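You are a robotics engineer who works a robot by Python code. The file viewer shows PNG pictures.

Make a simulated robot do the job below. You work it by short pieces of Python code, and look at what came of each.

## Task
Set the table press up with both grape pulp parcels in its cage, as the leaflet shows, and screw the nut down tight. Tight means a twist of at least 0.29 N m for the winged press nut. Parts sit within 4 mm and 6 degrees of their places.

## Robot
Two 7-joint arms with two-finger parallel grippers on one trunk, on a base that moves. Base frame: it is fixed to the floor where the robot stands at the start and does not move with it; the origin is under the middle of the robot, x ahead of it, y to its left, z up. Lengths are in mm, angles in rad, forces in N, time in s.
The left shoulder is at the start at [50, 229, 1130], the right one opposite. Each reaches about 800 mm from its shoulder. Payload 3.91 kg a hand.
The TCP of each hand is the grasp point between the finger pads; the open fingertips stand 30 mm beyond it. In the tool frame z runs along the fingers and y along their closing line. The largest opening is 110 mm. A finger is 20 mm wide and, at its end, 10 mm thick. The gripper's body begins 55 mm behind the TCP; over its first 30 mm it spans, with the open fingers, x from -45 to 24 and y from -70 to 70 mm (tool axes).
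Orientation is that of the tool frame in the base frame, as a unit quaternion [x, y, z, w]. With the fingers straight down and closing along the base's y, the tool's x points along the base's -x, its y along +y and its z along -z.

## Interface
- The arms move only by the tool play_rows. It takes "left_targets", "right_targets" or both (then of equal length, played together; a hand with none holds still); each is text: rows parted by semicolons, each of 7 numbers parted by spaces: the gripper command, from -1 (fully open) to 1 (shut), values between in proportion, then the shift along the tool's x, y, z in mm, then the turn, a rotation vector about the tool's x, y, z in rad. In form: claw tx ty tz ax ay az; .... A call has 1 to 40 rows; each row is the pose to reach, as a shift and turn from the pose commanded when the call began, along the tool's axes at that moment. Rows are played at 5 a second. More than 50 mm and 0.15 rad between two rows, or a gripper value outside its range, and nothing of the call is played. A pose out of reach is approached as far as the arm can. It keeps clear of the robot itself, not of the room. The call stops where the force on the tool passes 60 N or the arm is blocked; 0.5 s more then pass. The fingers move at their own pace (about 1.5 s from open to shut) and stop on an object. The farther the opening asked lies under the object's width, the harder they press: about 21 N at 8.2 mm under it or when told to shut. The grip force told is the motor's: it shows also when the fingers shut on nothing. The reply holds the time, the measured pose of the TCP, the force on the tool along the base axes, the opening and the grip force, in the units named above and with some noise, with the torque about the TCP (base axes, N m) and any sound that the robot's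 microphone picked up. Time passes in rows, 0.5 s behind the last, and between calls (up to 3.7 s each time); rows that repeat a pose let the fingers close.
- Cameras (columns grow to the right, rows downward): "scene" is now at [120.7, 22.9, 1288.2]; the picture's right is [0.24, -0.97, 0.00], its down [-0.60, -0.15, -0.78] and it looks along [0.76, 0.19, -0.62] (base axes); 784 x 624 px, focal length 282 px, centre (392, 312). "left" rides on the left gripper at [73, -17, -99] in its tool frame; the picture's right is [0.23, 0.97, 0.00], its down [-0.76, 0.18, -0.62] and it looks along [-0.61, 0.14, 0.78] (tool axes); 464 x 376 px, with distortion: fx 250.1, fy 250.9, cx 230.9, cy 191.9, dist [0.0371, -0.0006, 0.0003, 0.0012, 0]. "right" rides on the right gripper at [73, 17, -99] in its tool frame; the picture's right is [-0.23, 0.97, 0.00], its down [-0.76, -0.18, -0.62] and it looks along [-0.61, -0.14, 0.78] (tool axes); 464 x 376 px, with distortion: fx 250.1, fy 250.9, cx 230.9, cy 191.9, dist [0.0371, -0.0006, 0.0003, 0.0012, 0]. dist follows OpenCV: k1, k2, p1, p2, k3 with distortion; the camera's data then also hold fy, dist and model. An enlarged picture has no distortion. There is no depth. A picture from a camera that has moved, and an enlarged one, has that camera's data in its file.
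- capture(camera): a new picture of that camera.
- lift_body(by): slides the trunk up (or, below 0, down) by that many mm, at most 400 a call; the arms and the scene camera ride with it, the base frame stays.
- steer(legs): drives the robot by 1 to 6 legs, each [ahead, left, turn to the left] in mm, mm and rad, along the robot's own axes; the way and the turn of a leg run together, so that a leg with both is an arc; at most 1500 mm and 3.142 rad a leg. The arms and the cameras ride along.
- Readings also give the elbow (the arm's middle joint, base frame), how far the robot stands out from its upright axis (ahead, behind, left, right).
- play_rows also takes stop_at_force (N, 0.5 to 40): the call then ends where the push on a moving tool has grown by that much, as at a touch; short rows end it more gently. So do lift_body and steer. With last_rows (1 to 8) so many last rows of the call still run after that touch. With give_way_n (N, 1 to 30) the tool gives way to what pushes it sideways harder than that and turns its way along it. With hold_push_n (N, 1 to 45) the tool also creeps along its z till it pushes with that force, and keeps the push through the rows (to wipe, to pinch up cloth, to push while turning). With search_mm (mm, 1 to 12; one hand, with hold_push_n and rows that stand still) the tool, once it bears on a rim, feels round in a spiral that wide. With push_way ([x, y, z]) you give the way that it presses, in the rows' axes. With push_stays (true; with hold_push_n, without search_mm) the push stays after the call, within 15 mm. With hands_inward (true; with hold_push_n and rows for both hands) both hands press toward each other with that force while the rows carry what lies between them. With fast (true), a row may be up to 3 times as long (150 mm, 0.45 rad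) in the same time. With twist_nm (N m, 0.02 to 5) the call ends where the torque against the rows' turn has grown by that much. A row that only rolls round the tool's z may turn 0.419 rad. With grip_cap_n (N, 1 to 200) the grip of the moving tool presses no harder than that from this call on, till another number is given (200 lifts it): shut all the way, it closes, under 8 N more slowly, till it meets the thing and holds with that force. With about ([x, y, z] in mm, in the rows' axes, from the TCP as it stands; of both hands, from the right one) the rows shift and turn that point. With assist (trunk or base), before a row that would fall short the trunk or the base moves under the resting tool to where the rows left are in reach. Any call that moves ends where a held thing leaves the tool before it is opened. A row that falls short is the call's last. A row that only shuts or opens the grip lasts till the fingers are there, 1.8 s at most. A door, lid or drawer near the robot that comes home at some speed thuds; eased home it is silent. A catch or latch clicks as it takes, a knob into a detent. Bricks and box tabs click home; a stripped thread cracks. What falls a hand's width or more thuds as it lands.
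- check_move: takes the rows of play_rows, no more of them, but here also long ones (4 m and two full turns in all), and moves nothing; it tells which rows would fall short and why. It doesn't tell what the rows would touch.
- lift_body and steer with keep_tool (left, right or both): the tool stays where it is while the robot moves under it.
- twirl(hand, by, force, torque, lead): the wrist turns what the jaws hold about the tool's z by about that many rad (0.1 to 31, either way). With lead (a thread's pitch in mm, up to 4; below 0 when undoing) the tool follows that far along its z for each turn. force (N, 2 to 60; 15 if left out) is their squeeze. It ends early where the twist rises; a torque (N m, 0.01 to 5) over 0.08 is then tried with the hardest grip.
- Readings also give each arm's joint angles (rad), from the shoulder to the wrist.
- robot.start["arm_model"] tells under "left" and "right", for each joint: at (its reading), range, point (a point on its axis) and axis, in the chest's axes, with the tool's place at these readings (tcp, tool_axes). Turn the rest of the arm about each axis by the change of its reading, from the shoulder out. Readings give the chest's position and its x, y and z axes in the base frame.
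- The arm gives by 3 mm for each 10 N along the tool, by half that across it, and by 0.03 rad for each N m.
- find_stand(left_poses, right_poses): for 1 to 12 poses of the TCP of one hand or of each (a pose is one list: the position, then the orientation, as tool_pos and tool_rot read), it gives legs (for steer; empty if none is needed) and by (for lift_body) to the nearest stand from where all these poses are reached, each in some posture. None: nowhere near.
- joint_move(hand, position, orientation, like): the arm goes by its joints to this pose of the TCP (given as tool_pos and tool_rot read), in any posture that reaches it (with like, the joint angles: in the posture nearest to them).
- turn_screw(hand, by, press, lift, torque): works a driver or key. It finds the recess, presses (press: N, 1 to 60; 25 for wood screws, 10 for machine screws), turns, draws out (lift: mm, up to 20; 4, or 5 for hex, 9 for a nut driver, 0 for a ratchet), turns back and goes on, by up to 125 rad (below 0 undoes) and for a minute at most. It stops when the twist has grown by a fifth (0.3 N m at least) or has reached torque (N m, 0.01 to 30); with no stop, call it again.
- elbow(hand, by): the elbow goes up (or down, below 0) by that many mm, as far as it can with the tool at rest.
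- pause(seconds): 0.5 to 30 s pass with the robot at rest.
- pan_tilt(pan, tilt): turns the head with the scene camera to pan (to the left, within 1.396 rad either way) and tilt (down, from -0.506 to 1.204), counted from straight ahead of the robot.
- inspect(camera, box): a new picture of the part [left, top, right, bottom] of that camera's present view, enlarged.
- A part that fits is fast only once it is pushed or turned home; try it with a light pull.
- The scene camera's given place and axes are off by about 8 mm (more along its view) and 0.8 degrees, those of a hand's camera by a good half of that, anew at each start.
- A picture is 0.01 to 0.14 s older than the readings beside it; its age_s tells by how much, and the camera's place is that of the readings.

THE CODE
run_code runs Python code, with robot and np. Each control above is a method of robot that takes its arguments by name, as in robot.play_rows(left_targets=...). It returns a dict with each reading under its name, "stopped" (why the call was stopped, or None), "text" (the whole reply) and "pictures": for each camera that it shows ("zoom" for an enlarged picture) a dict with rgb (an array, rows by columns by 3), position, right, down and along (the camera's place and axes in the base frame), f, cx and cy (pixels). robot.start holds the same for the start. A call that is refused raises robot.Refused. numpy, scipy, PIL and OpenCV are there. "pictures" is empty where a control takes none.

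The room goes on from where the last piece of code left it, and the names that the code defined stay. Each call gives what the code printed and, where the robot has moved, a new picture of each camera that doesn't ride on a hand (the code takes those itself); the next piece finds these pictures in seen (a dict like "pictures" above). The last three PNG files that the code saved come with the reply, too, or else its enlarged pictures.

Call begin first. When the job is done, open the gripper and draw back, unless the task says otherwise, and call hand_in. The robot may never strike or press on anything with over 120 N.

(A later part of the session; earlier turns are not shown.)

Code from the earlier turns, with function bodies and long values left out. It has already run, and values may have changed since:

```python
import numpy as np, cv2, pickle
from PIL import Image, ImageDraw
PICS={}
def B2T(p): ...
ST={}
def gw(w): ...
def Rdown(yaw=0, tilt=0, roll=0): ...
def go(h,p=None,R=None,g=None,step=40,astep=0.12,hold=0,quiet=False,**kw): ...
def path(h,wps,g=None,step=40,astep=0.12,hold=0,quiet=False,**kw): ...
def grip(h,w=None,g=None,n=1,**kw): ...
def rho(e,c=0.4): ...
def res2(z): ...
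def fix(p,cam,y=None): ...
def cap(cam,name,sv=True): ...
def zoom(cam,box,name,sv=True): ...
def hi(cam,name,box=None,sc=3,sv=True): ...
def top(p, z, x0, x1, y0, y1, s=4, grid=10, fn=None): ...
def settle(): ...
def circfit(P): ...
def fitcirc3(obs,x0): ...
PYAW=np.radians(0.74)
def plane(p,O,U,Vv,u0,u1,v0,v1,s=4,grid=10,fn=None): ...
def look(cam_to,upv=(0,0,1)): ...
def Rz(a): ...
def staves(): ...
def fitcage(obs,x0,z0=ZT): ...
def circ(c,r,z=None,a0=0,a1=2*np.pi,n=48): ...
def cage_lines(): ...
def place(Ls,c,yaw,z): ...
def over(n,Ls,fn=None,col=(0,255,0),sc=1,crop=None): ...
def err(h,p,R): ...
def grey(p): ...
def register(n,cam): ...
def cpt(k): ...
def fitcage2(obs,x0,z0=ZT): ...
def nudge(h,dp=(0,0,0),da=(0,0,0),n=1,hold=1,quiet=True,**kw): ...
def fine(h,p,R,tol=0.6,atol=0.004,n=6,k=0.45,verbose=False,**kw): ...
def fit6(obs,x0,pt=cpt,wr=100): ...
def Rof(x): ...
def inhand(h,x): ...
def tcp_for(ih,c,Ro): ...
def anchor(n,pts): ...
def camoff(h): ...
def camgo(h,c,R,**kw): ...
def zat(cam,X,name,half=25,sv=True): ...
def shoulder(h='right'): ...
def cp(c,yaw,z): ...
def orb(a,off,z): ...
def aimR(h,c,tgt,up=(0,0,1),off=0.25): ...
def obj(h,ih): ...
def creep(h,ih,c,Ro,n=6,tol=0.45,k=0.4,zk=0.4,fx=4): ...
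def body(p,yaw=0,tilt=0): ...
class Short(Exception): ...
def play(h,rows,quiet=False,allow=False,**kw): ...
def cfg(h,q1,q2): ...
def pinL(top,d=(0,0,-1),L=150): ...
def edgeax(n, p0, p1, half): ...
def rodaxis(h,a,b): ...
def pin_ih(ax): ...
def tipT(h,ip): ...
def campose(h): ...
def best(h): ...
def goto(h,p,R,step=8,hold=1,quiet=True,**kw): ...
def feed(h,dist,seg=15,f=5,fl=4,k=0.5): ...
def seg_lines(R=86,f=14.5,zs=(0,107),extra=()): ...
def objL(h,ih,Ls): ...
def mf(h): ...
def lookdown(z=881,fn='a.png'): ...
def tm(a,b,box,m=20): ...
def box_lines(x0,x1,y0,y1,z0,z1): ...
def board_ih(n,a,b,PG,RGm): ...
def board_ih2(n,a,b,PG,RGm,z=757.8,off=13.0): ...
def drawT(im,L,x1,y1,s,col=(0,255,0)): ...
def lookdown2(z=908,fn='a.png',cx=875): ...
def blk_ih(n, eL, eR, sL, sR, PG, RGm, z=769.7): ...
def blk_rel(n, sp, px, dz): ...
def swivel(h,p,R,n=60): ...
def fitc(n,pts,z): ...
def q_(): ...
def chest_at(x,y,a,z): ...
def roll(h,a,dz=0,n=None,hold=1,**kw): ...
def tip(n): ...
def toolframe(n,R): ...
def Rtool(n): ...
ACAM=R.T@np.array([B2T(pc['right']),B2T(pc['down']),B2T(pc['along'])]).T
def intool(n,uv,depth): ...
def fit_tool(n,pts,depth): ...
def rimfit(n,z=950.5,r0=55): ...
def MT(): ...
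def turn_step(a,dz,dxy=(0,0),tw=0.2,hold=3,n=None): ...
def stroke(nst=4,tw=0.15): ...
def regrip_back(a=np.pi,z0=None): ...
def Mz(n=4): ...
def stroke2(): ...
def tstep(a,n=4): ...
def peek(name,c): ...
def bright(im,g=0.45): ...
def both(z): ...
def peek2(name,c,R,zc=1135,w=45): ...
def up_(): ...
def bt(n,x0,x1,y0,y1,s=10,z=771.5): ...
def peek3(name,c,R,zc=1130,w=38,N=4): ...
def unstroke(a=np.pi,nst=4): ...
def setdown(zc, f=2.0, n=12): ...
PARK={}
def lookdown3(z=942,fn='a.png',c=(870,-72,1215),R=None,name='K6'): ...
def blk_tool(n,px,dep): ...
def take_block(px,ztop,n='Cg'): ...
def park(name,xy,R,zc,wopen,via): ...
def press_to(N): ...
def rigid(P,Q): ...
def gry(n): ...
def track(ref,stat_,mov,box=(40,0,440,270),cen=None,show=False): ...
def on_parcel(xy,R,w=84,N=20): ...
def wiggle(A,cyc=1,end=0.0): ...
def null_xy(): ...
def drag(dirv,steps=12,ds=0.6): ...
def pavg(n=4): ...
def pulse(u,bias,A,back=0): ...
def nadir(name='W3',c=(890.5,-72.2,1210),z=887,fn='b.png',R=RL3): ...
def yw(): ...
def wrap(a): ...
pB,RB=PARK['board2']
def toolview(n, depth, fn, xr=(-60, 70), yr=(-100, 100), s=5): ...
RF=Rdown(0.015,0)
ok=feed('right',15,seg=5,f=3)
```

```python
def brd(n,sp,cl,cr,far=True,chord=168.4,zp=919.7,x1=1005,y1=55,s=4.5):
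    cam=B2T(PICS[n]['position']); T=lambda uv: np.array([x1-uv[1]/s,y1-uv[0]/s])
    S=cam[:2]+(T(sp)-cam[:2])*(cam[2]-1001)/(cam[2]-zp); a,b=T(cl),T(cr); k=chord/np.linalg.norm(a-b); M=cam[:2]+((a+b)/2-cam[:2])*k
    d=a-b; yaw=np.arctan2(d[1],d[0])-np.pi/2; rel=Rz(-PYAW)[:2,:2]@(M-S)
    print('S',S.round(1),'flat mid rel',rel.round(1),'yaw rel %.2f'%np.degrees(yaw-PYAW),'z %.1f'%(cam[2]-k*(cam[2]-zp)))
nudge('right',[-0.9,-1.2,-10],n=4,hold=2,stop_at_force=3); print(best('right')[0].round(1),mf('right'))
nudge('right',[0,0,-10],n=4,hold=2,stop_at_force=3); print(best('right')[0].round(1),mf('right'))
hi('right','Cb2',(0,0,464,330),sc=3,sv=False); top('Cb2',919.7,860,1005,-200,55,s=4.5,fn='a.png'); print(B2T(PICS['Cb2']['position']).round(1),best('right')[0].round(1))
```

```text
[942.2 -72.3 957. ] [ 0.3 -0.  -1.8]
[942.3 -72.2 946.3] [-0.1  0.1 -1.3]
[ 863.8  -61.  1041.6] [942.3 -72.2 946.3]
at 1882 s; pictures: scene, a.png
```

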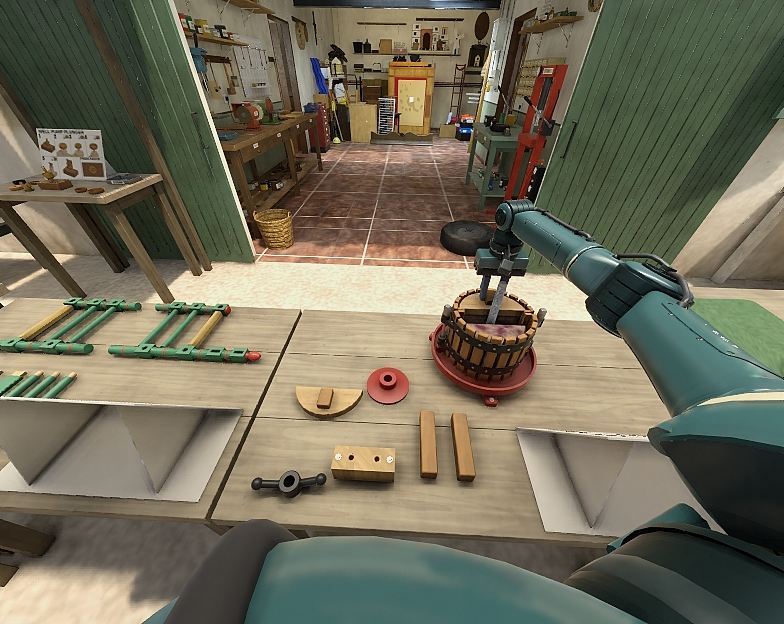

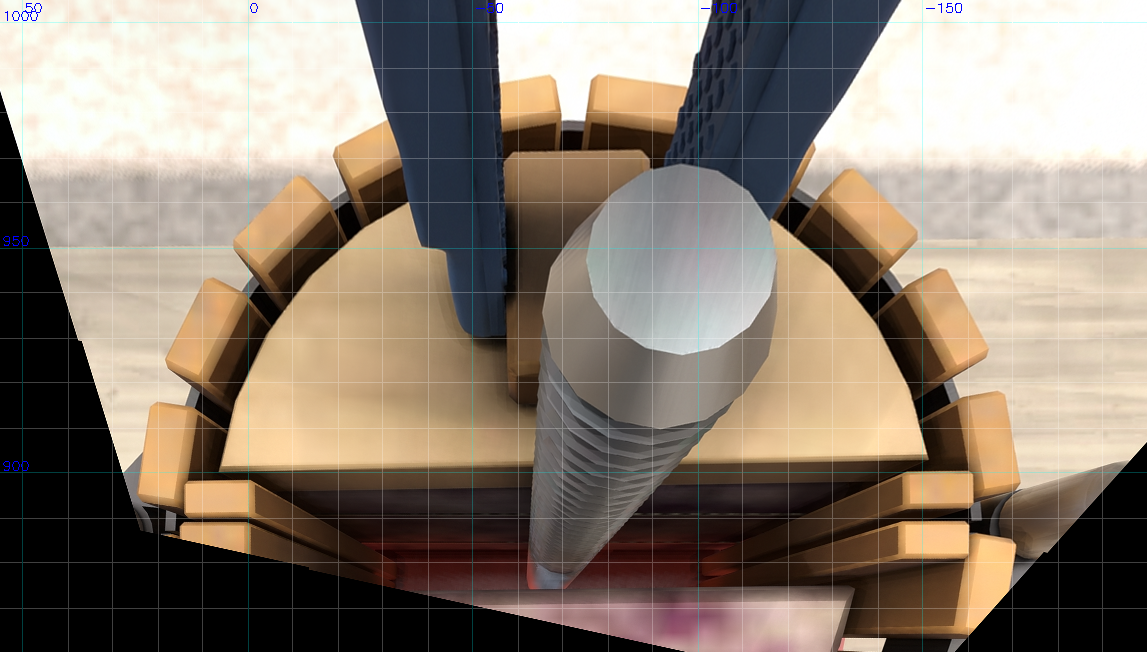

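```python
brd('Cb2',(681,259),(219,472),(929,459))
r=nudge('right',[0.3,0,-6],n=8,hold=1,stop_at_force=2); nudge('right',hold=3); print(best('right')[0].round(1),mf('right'),bool(r['stopped']))
```

```text
S [891.6 -72.8] flat mid rel [12.4 -0.7] yaw rel 0.31 z 911.5
right t 1884.4 p [943.2 -70.8 943.8] z [ 0.002 -0.002 -1.   ] yaw 0.019 w 29.6 gf 21.4 F [0.4 0.4 0.1] M [ 0.03 -0.01 -0.01] stop: stopped in row 7 (right hand): the force on the tool changed by as much as was asked; the commanded pose now lies on the row's line, as far along as the tool got
  >> stopped in row 7 (right hand): the force on the tool changed by as much as was asked; the commanded pose now lies on the row's line, as far along as the tool got
[943.5 -70.8 944.1] [ 0.6  0.4 -0.2] True
at 1885 s; pictures: scene
```

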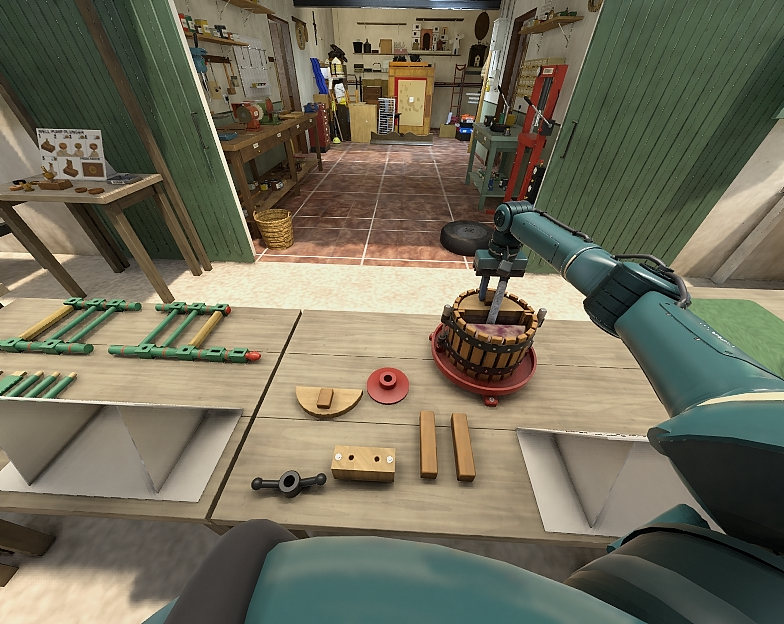

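```python
grip('right',35,n=2,quiet=True); grip('right',48,n=2,quiet=True)
hi('right','Cb2',(0,0,464,330),sc=3,sv=False); top('Cb2',919.7,860,1005,-200,55,s=4.5,fn='a.png')
nudge('right',[0,0,40],n=4,hold=0); nudge('right',[0,0,85],n=4,hold=0)
pB,RB=PARK['board1']
path('right',[([860,60,1080],Rdown(0,0.1)),([730,300,1000],RB),(pB+[0,0,90],RB)],g=gw(52),step=30,hold=2,quiet=True); q_()
goto('right',pB+[0,0,40],RB,step=15,hold=2)
hi('right','Cb',(60,0,464,300),sc=3,sv=False); top('Cb',775,650,790,225,425,s=4.5,fn='b.png'); top('pk_board1',775,650,790,225,425,s=4.5,fn='c.png');
```

```text
[ 1.13  0.19 -1.36  1.33  0.92 -1.56  1.5 ] [ 634.   29. 1077.]
  goto right [714.  326.7 836.1] err [ 0.6  0.4 -1.1] [-0.001  0.001 -0.   ] F [0.3 0.6 0.5]
at 1895 s; pictures: scene, a.png, b.png, c.png
```

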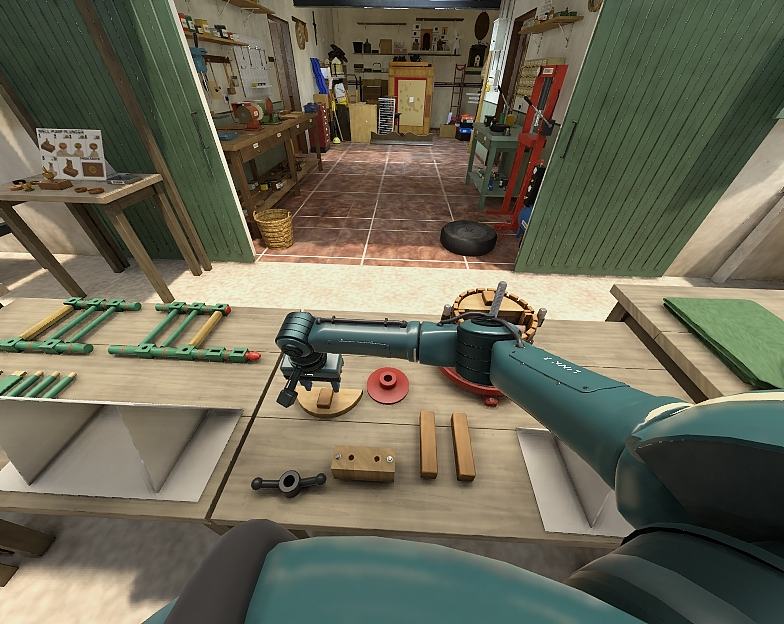

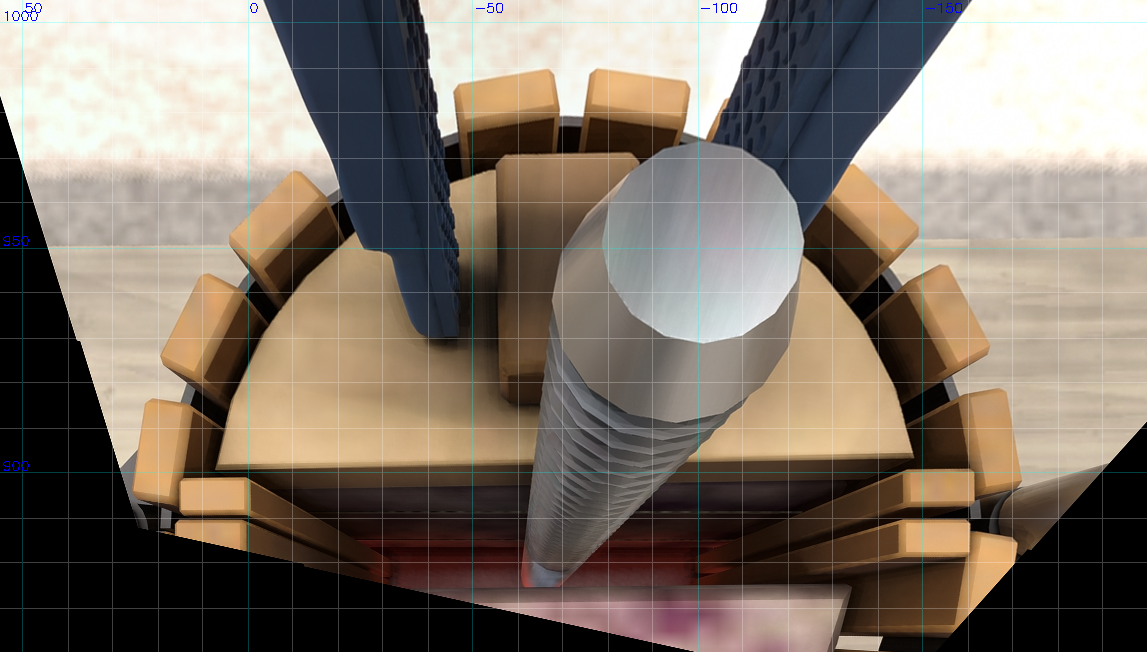

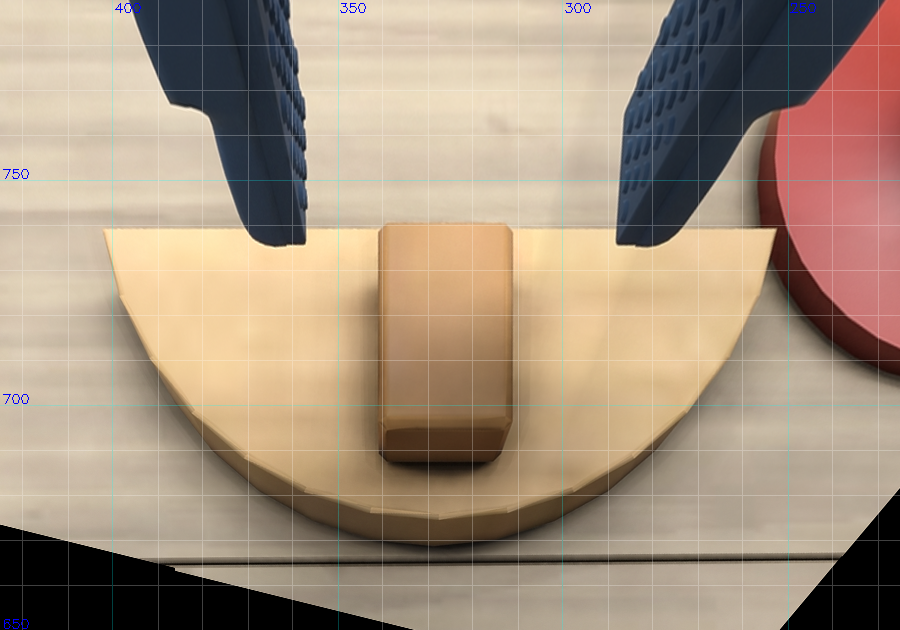

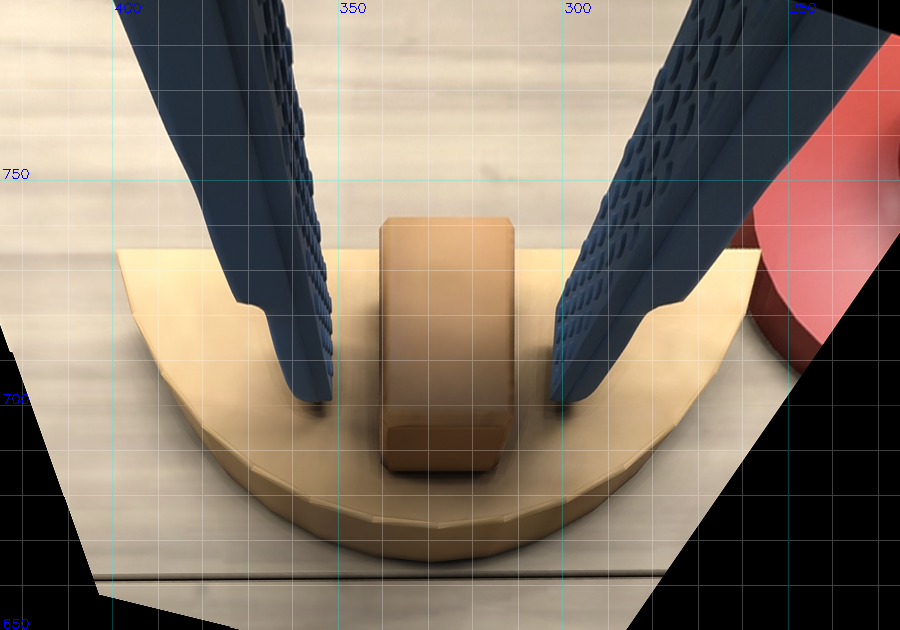

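```python
goto('right',pB,RB,step=8,hold=2,stop_at_force=3); goto('right',pB,RB,step=8,hold=2)
grip('right',34,n=2,quiet=True); grip('right',g=1,n=2,quiet=True); nudge('right',hold=3); print(mf('right'),ST['right_grip_width'],best('right')[0].round(1))
hi('right','Cb',(60,0,464,300),sc=3,sv=False); top('Cb',757.8,650,790,225,425,s=4.5,fn='b.png'); print(best('right')[0].round(1),B2T(PICS['Cb']['position']).round(1))
nudge('right',[0,0,20],n=4,hold=3); print(mf('right'))
```

```text
goto right [715.6 330.5 793.7] err [-1.  -3.5  1.3] [-0.001  0.001 -0.   ] F [-0.3  0.2 -0.1]
  goto right [714.4 326.9 795. ] err [0.2 0.1 0.1] [-0.001  0.001 -0.   ] F [ 0.5 -0.1  0.8]
[-0.4  0.4 -0. ] 29.7 [714.9 326.4 794.7]
[714.9 326.4 794.7] [619.9 338.5 872.1]
[ 0.1 -0.4 -1.3]
at 1902 s; pictures: scene, b.png
```

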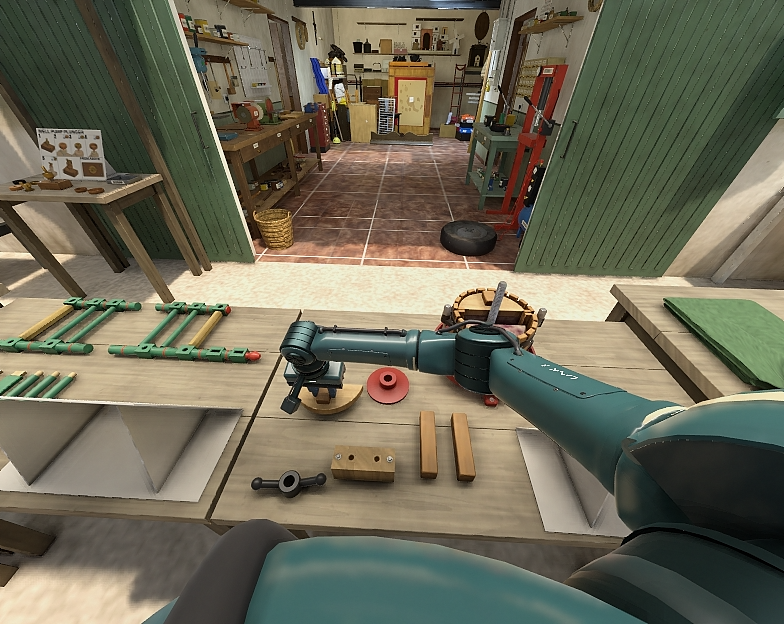

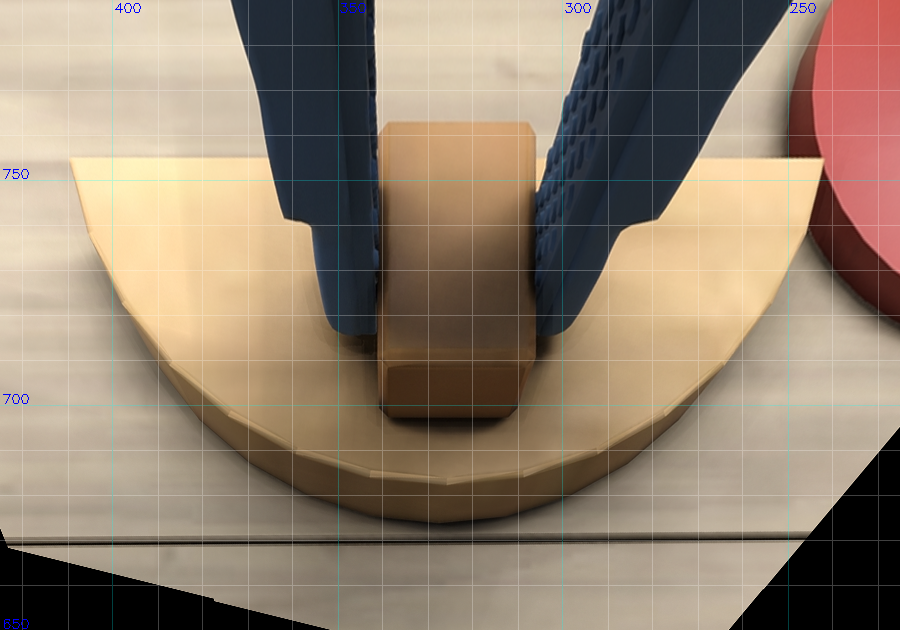

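```python
RN_=Rz(0.016)@RB
path('right',[([714,326,950],RB),([760,150,1020],RB),([790,-73,1020],RN_),([828,-73,1015],RN_)],step=25,hold=2,quiet=True)
goto('right',[836.5,-72.8,985],RN_,step=5,hold=3,stop_at_force=3)
hi('right','Cb2',(0,0,464,330),sc=3,sv=False); top('Cb2',919.7,780,1005,-200,55,s=4.5,fn='a.png'); print(B2T(PICS['Cb2']['position']).round(1),best('right')[0].round(1))
```

```text
goto right [834.2 -73.5 984.2] err [2.3 0.7 0.8] [-0.006 -0.001  0.006] F [ 0.5 -0.7 -1.6]
[ 737.7  -62.  1061.8] [834.2 -73.5 984.2]
at 1910 s; pictures: scene, a.png
```

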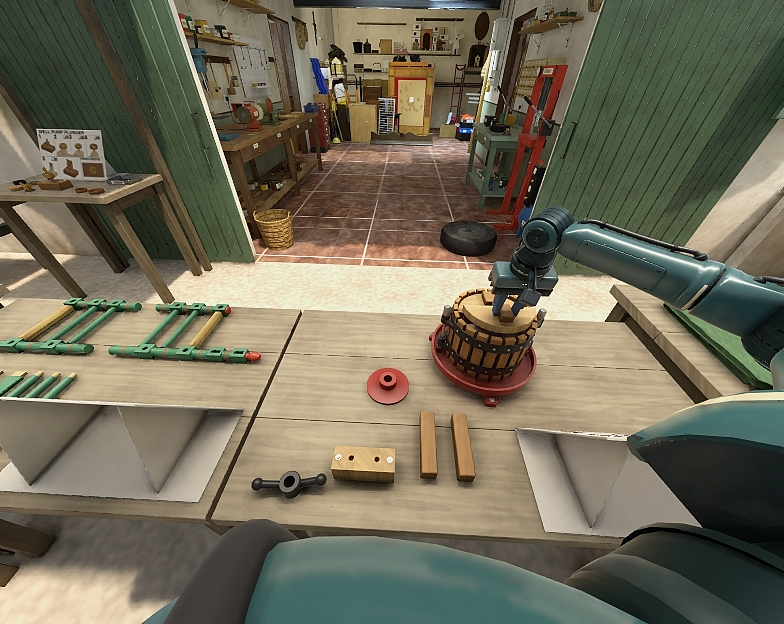

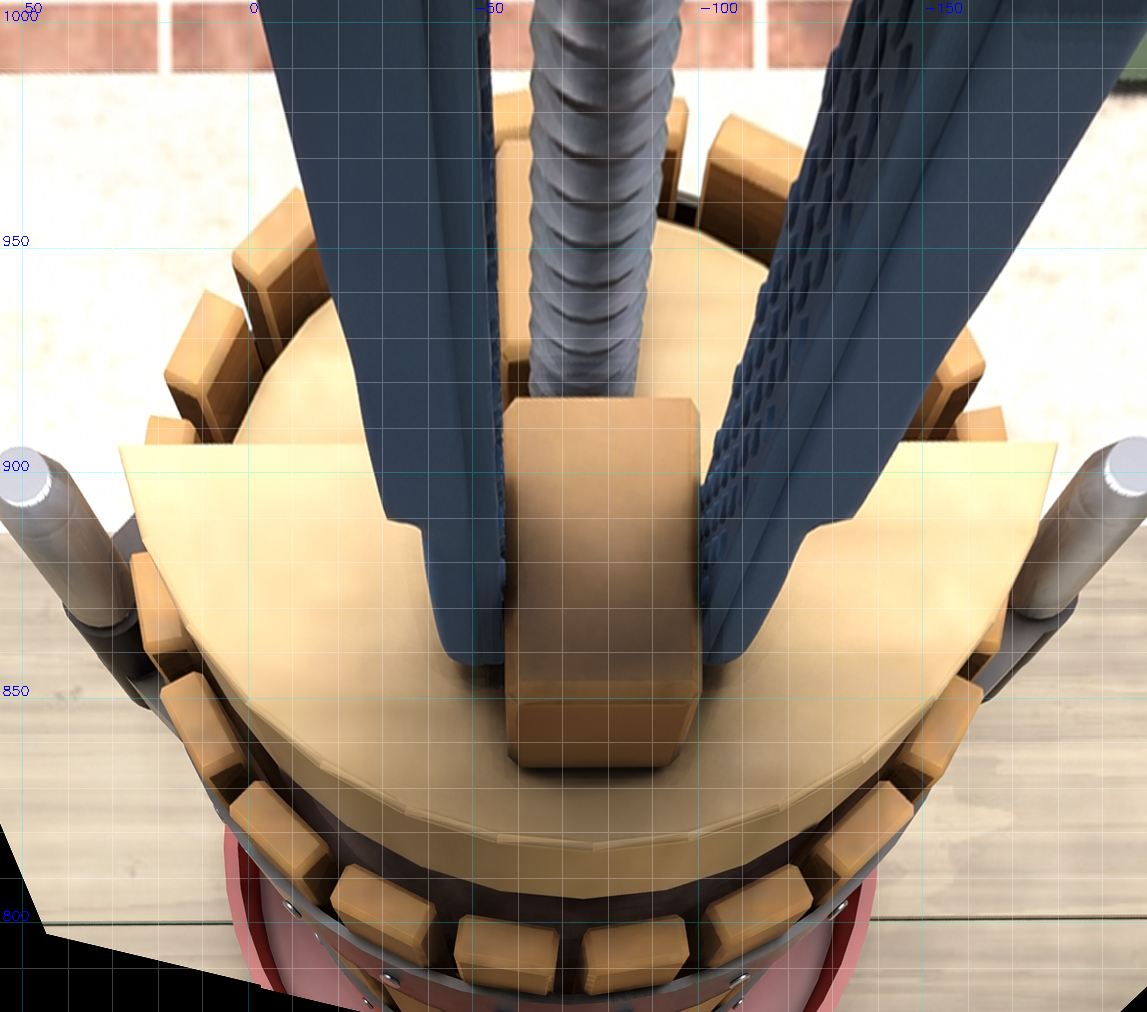

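```python
nudge('right',[3.0,1.0,0],[0,0,0.009],n=2,hold=3); print(best('right')[0].round(1))
ok=feed('right',16,seg=8,f=3); print(ok,best('right')[0].round(1))
hi('right','Cb2',(0,0,464,330),sc=3,sv=False); top('Cb2',919.7,780,1005,-200,55,s=4.5,fn='a.png'); print(B2T(PICS['Cb2']['position']).round(1),best('right')[0].round(1))
```

```text
[837.8 -72.4 985.5]
8 [837.7 -71.7 978.4] [ 0.2  0.  -1.3] [-0.01  0.01 -0.01]
16 [838.3 -71.5 966.8] [-0.1  0.1 -0.8] [ 0.03 -0.02  0.  ]
True [838.4 -71.9 967. ]
[ 741.9  -62.1 1044.5] [838.4 -71.9 967. ]
at 1914 s; pictures: scene, a.png
```

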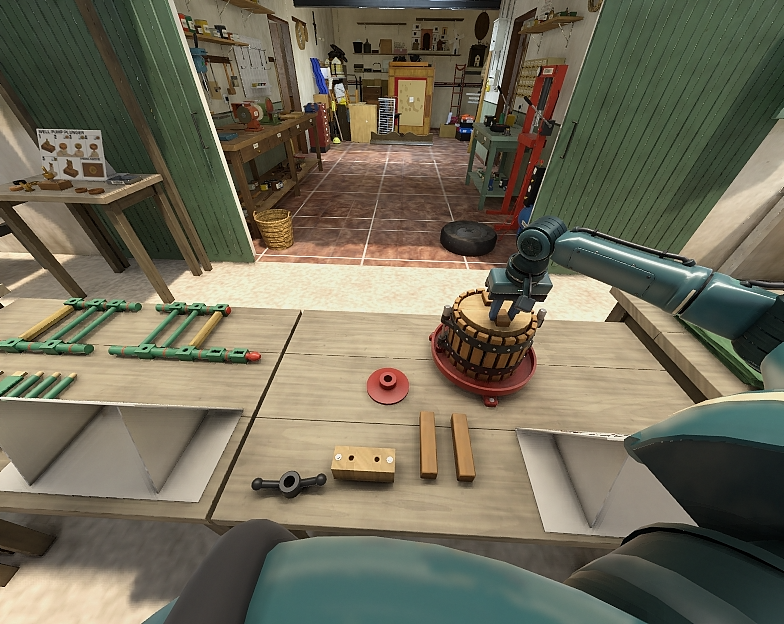

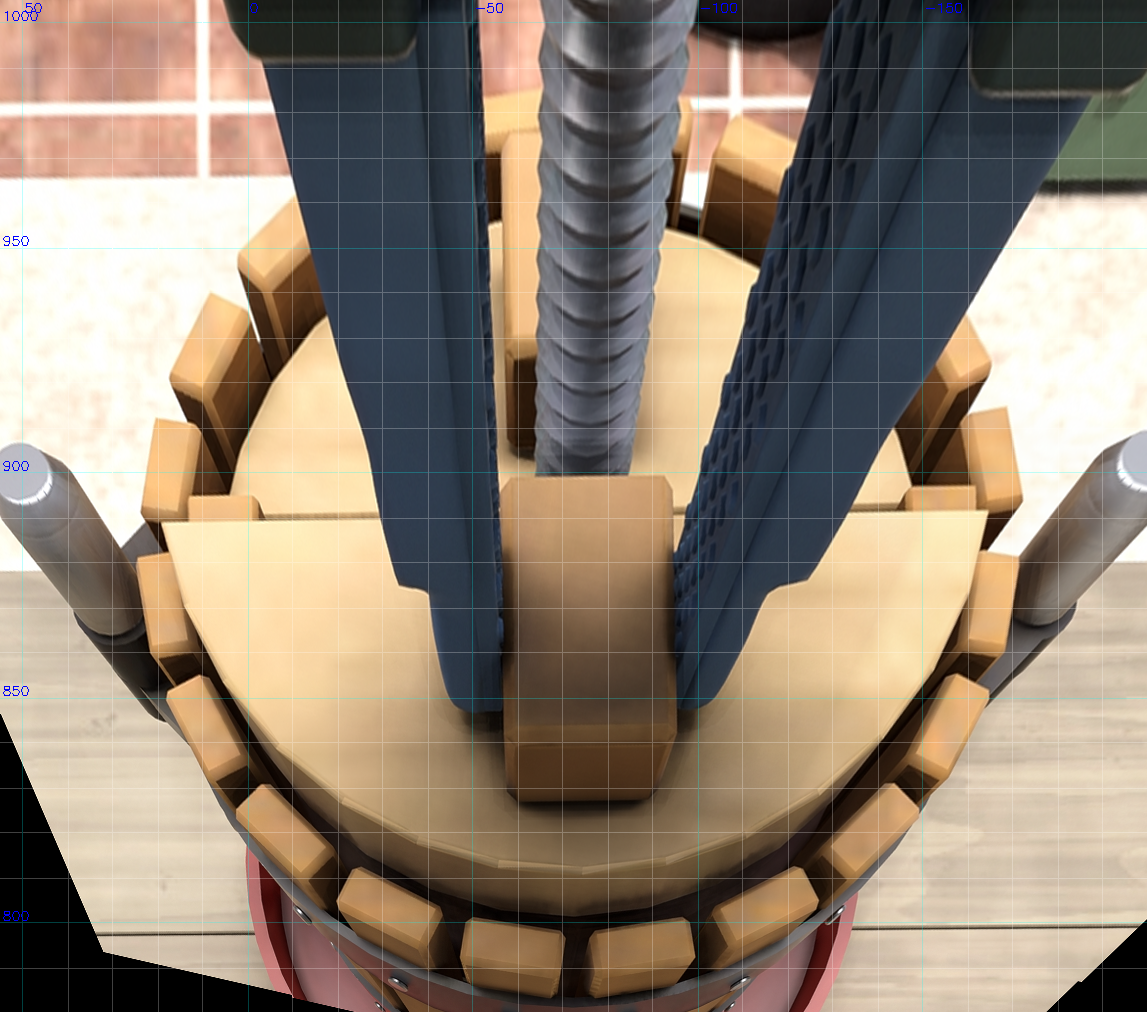

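```python
nudge('right',[-0.6,-1.3,-14],n=5,hold=3,stop_at_force=3); print(best('right')[0].round(1),mf('right'))
r=nudge('right',[0,0,-10],n=10,hold=1,stop_at_force=2); nudge('right',hold=3); print(best('right')[0].round(1),mf('right'),bool(r['stopped']))
hi('right','Cb2',(0,0,464,330),sc=3,sv=False); top('Cb2',919.7,780,1005,-200,55,s=4.5,fn='a.png'); print(B2T(PICS['Cb2']['position']).round(1),best('right')[0].round(1))
```

```text
[838.6 -73.1 953.1] [ 0.5  0.1 -1.6]
right t 1918.2 p [839.3 -73.3 945.7] z [ 0.201  0.008 -0.98 ] yaw 0.019 w 29.7 gf 20.6 F [-0.  -0.2 -0.4] M [-0.07  0.02  0.03] stop: stopped in row 11 (right hand): the force on the tool changed by as much as was asked; the commanded pose now lies on the row's line, as far along as the tool got
  >> stopped in row 11 (right hand): the force on the tool changed by as much as was asked; the commanded pose now lies on the row's line, as far along as the tool got
[838.7 -73.2 945.6] [ 0.2 -0.1 -0.4] True
[ 742.1  -62.4 1023. ] [838.7 -73.2 945.6]
at 1919 s; pictures: scene, a.png
```

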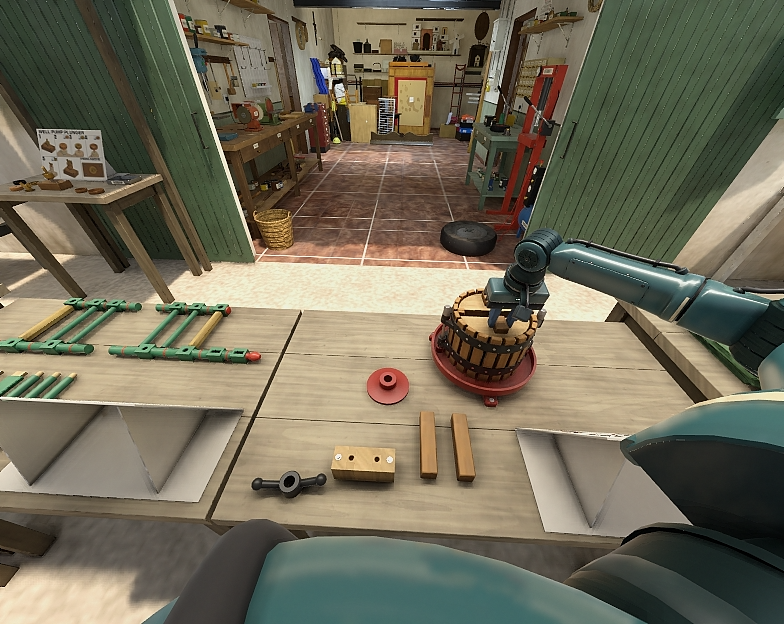

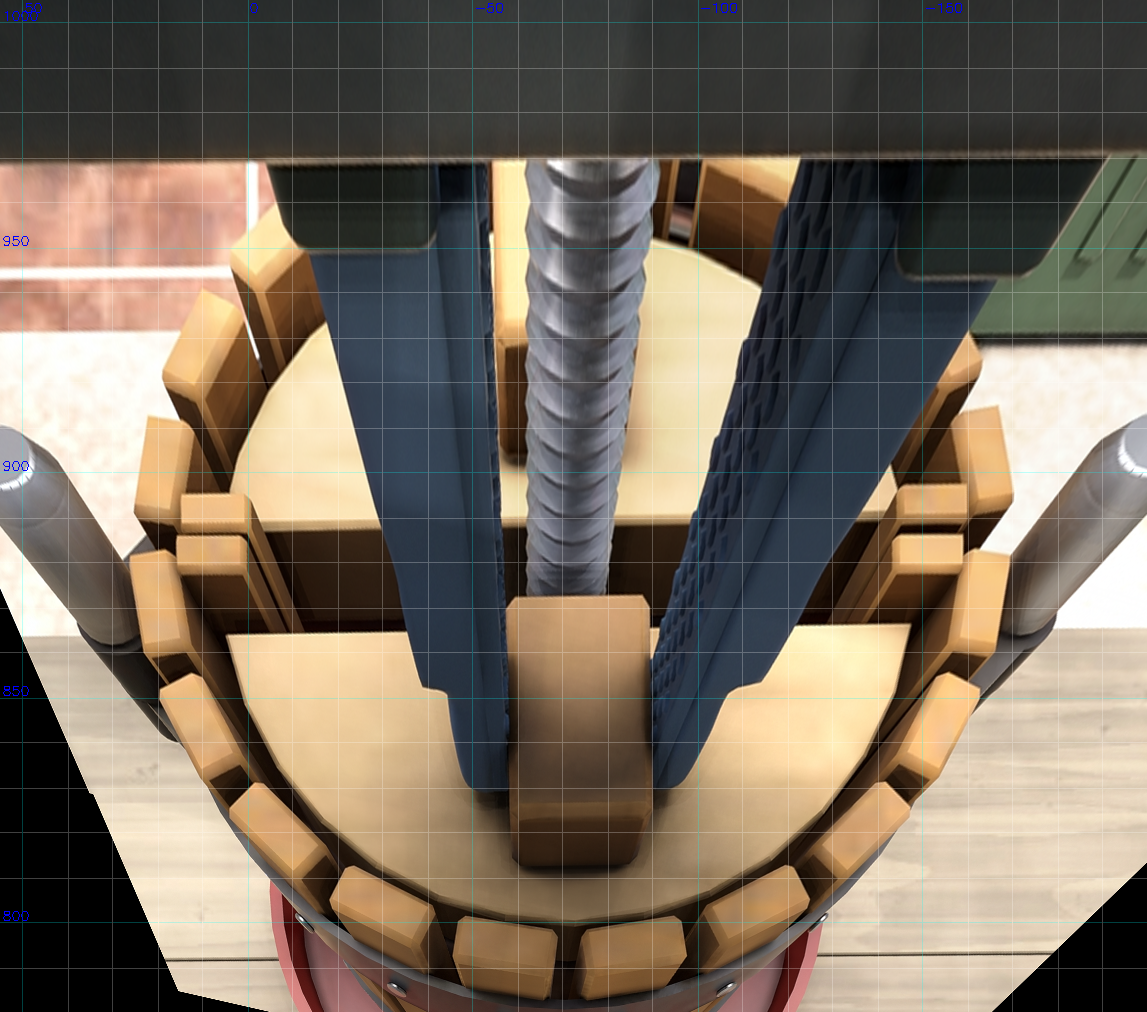

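```python
grip('right',35,n=2,quiet=True); grip('right',48,n=2,quiet=True)
nudge('right',[-8,0,40],n=4,hold=0); nudge('right',[-15,0,95],n=4,hold=0)
go('right',[830,-72,1110],Rdown(1.5,0),quiet=True)
nadir('W5',c=(890.5,-72.2,1240),z=909)
```

```text
[ 890.2  -72.8 1240.1] [ 849.4  -49.4 1126.1]
at 1930 s; pictures: scene, b.png
```

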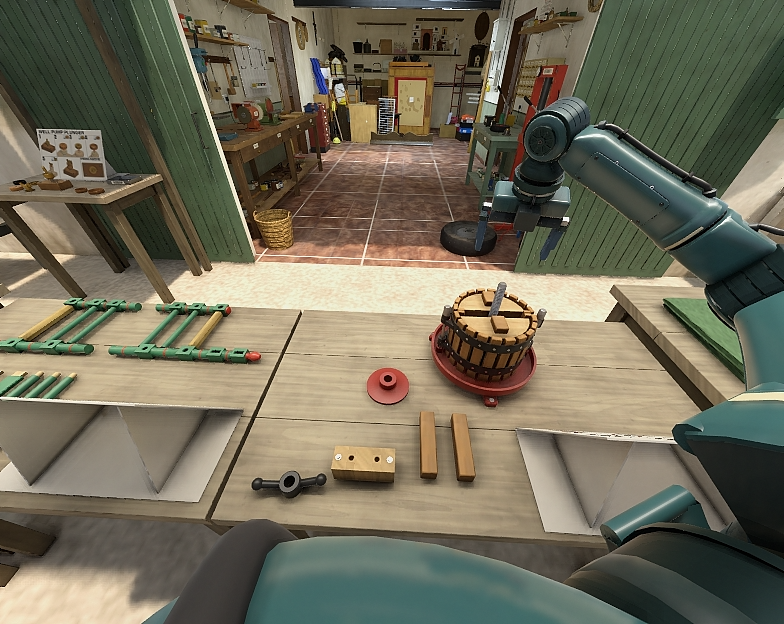

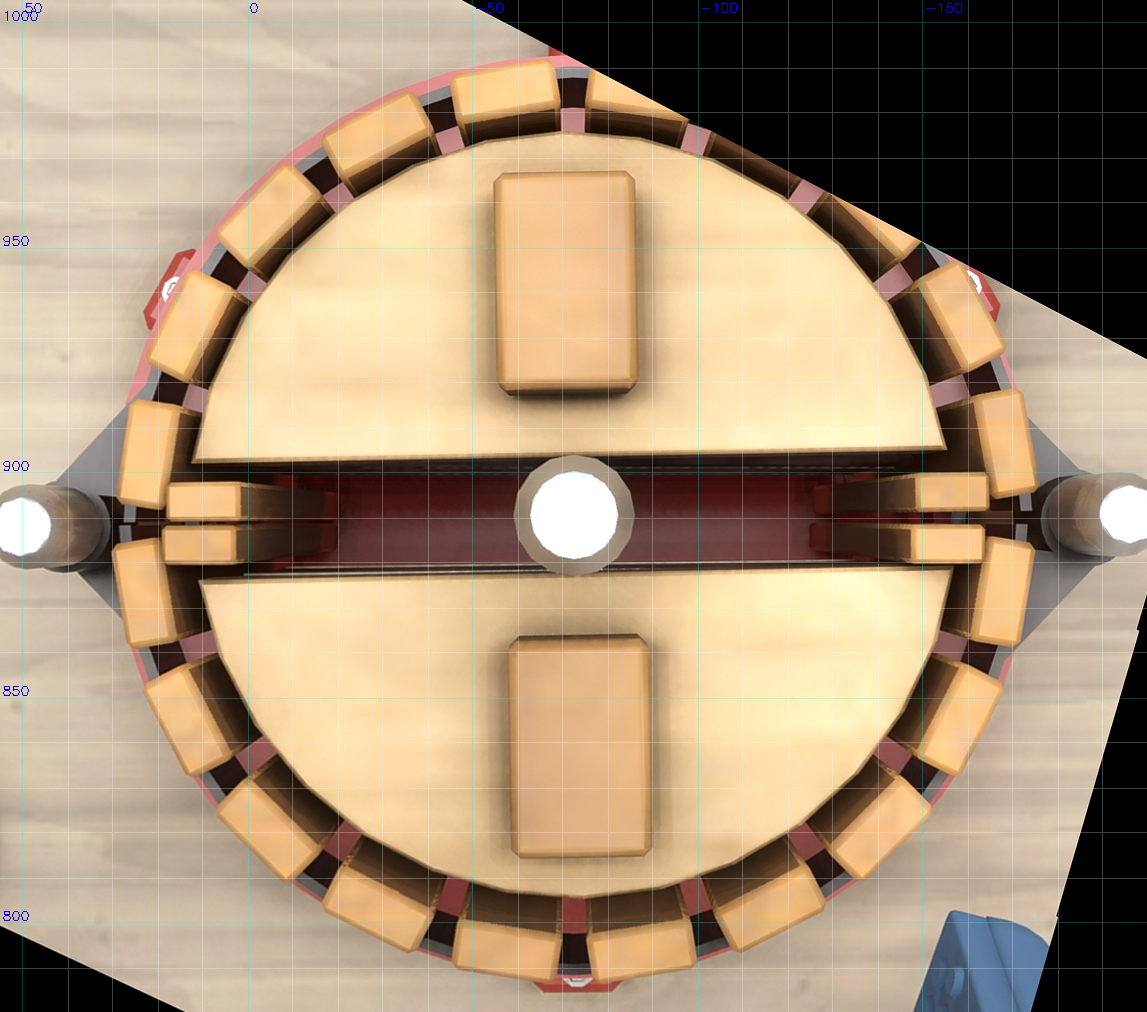

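```python
pB,RB=PARK['blockL']
path('right',[([790,-20,1100],Rdown(1.4,0)),([690,70,1020],RB),(pB+[0,0,90],RB)],g=gw(48),step=30,hold=2,quiet=True); q_()
goto('right',pB+[0,0,25],RB,step=12,hold=3)
hi('right','Cg',(60,0,464,300),sc=3,sv=False); top('Cg',769.7,560,720,0,160,s=5,fn='b.png'); print(best('right')[0].round(1))
```

```text
[ 0.99  0.96 -1.33  2.04  1.17 -1.5   1.45] [ 607. -204. 1104.]
  goto right [659.7  87.9 815.1] err [ 0.6 -1.5  3. ] [ 0.001 -0.004 -0.003] F [0.  0.2 0.4]
[659.7  87.9 815.1]
at 1938 s; pictures: scene, b.png
```

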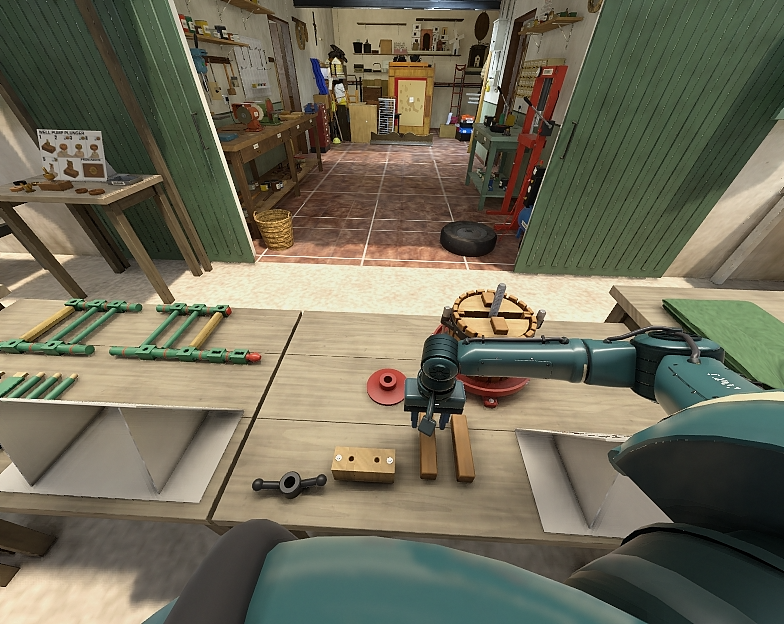

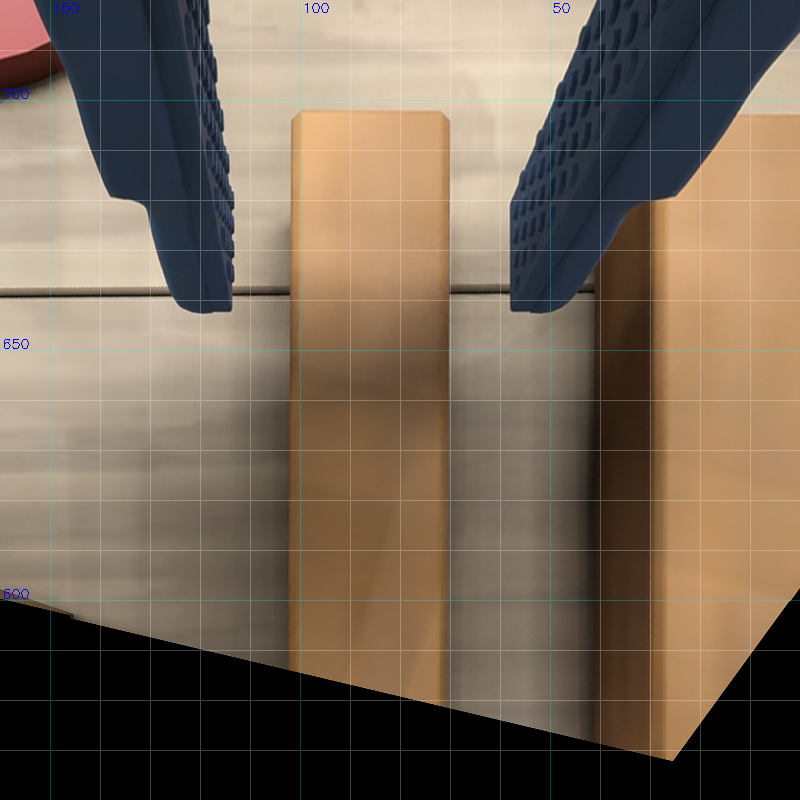

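```python
goto('right',[660.0,86.0,793],RB,step=6,hold=2,stop_at_force=3); print(best('right')[0].round(1))
grip('right',36,n=2,quiet=True); grip('right',g=1,n=2,quiet=True); nudge('right',hold=3); PGz=best('right')[0][2]; print(mf('right'),ST['right_grip_width'],best('right')[0].round(1))
nudge('right',[0,0,25],n=4,hold=3); print(mf('right'))
hi('right','Cb',(60,0,464,300),sc=3,sv=False); toolview('Cb',PGz-769.7,'a.png',xr=(-60,90),yr=(-50,50),s=6);
```

```text
goto right [661.7  84.6 794.4] err [-1.7  1.4 -1.4] [-0.     0.005  0.007] F [-0.8 -0.3  0.6]
[661.7  84.6 794.4]
[-0.  -0.2  0.1] 31.3 [661.6  84.6 794.4]
[-0.5 -0.  -1. ]
at 1944 s; pictures: scene, a.png
```

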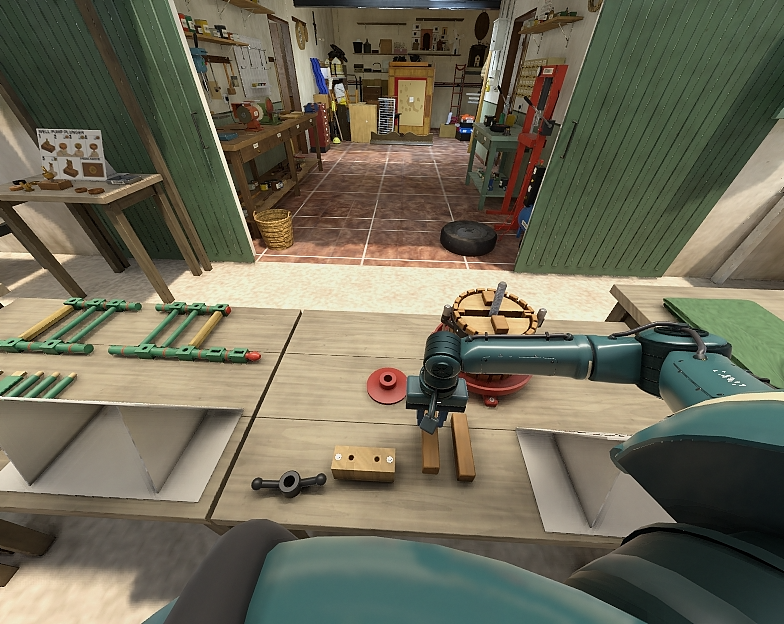

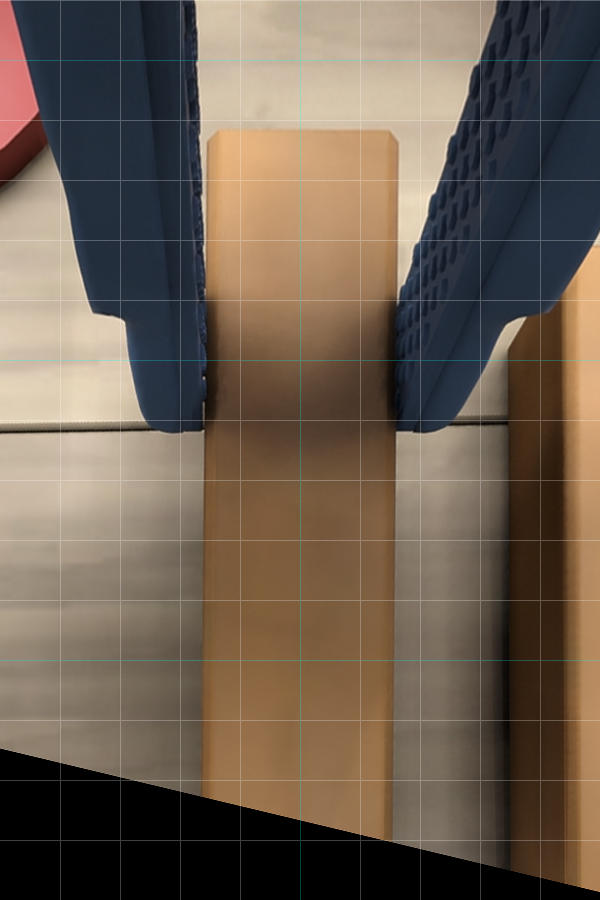

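```python
RK=Rdown(0.039,0)
path('right',[([661,85,950],RB),([760,30,1060],RB),([900,-20,1072],RK),([919,-34,1070],RK)],step=25,hold=2,quiet=True)
goto('right',[918.5,-35.5,1020],RK,step=8,hold=2,stop_at_force=3)
goto('right',[917,-36.5,988],RK,step=5,hold=3,stop_at_force=3)
def blkpic(fn='a.png'):
    hi('right','Cb2',(0,0,464,330),sc=3,sv=False); cam=B2T(PICS['Cb2']['position']); p=best('right')[0]
    z=cam[2]+DZB; top('Cb2',z,830,1005,-200,55,s=4.5,fn=fn); print('cam',cam.round(1),'tcp',p.round(1),'plane',round(z,1)); return z
DZB=(PGz-769.7)*-1+camoff('right')[2]; print(DZB,camoff('right'))
ZP=blkpic()
```

```text
goto right [ 922.6  -35.7 1022.1] err [-4.1  0.2 -2.1] [-0.005 -0.    -0.005] F [ 0.2  0.2 -1.3]
  goto right [916.9 -37.7 989.3] err [ 0.1  1.2 -1.3] [ 0.004 -0.007  0.003] F [ 0.2 -0.  -0.7]
-120.40158741638739 [ 77.822  13.044 -95.733]
cam [ 839.5  -27.1 1085.5] tcp [916.9 -37.7 989.3] plane 965.1
at 1953 s; pictures: scene, a.png
```

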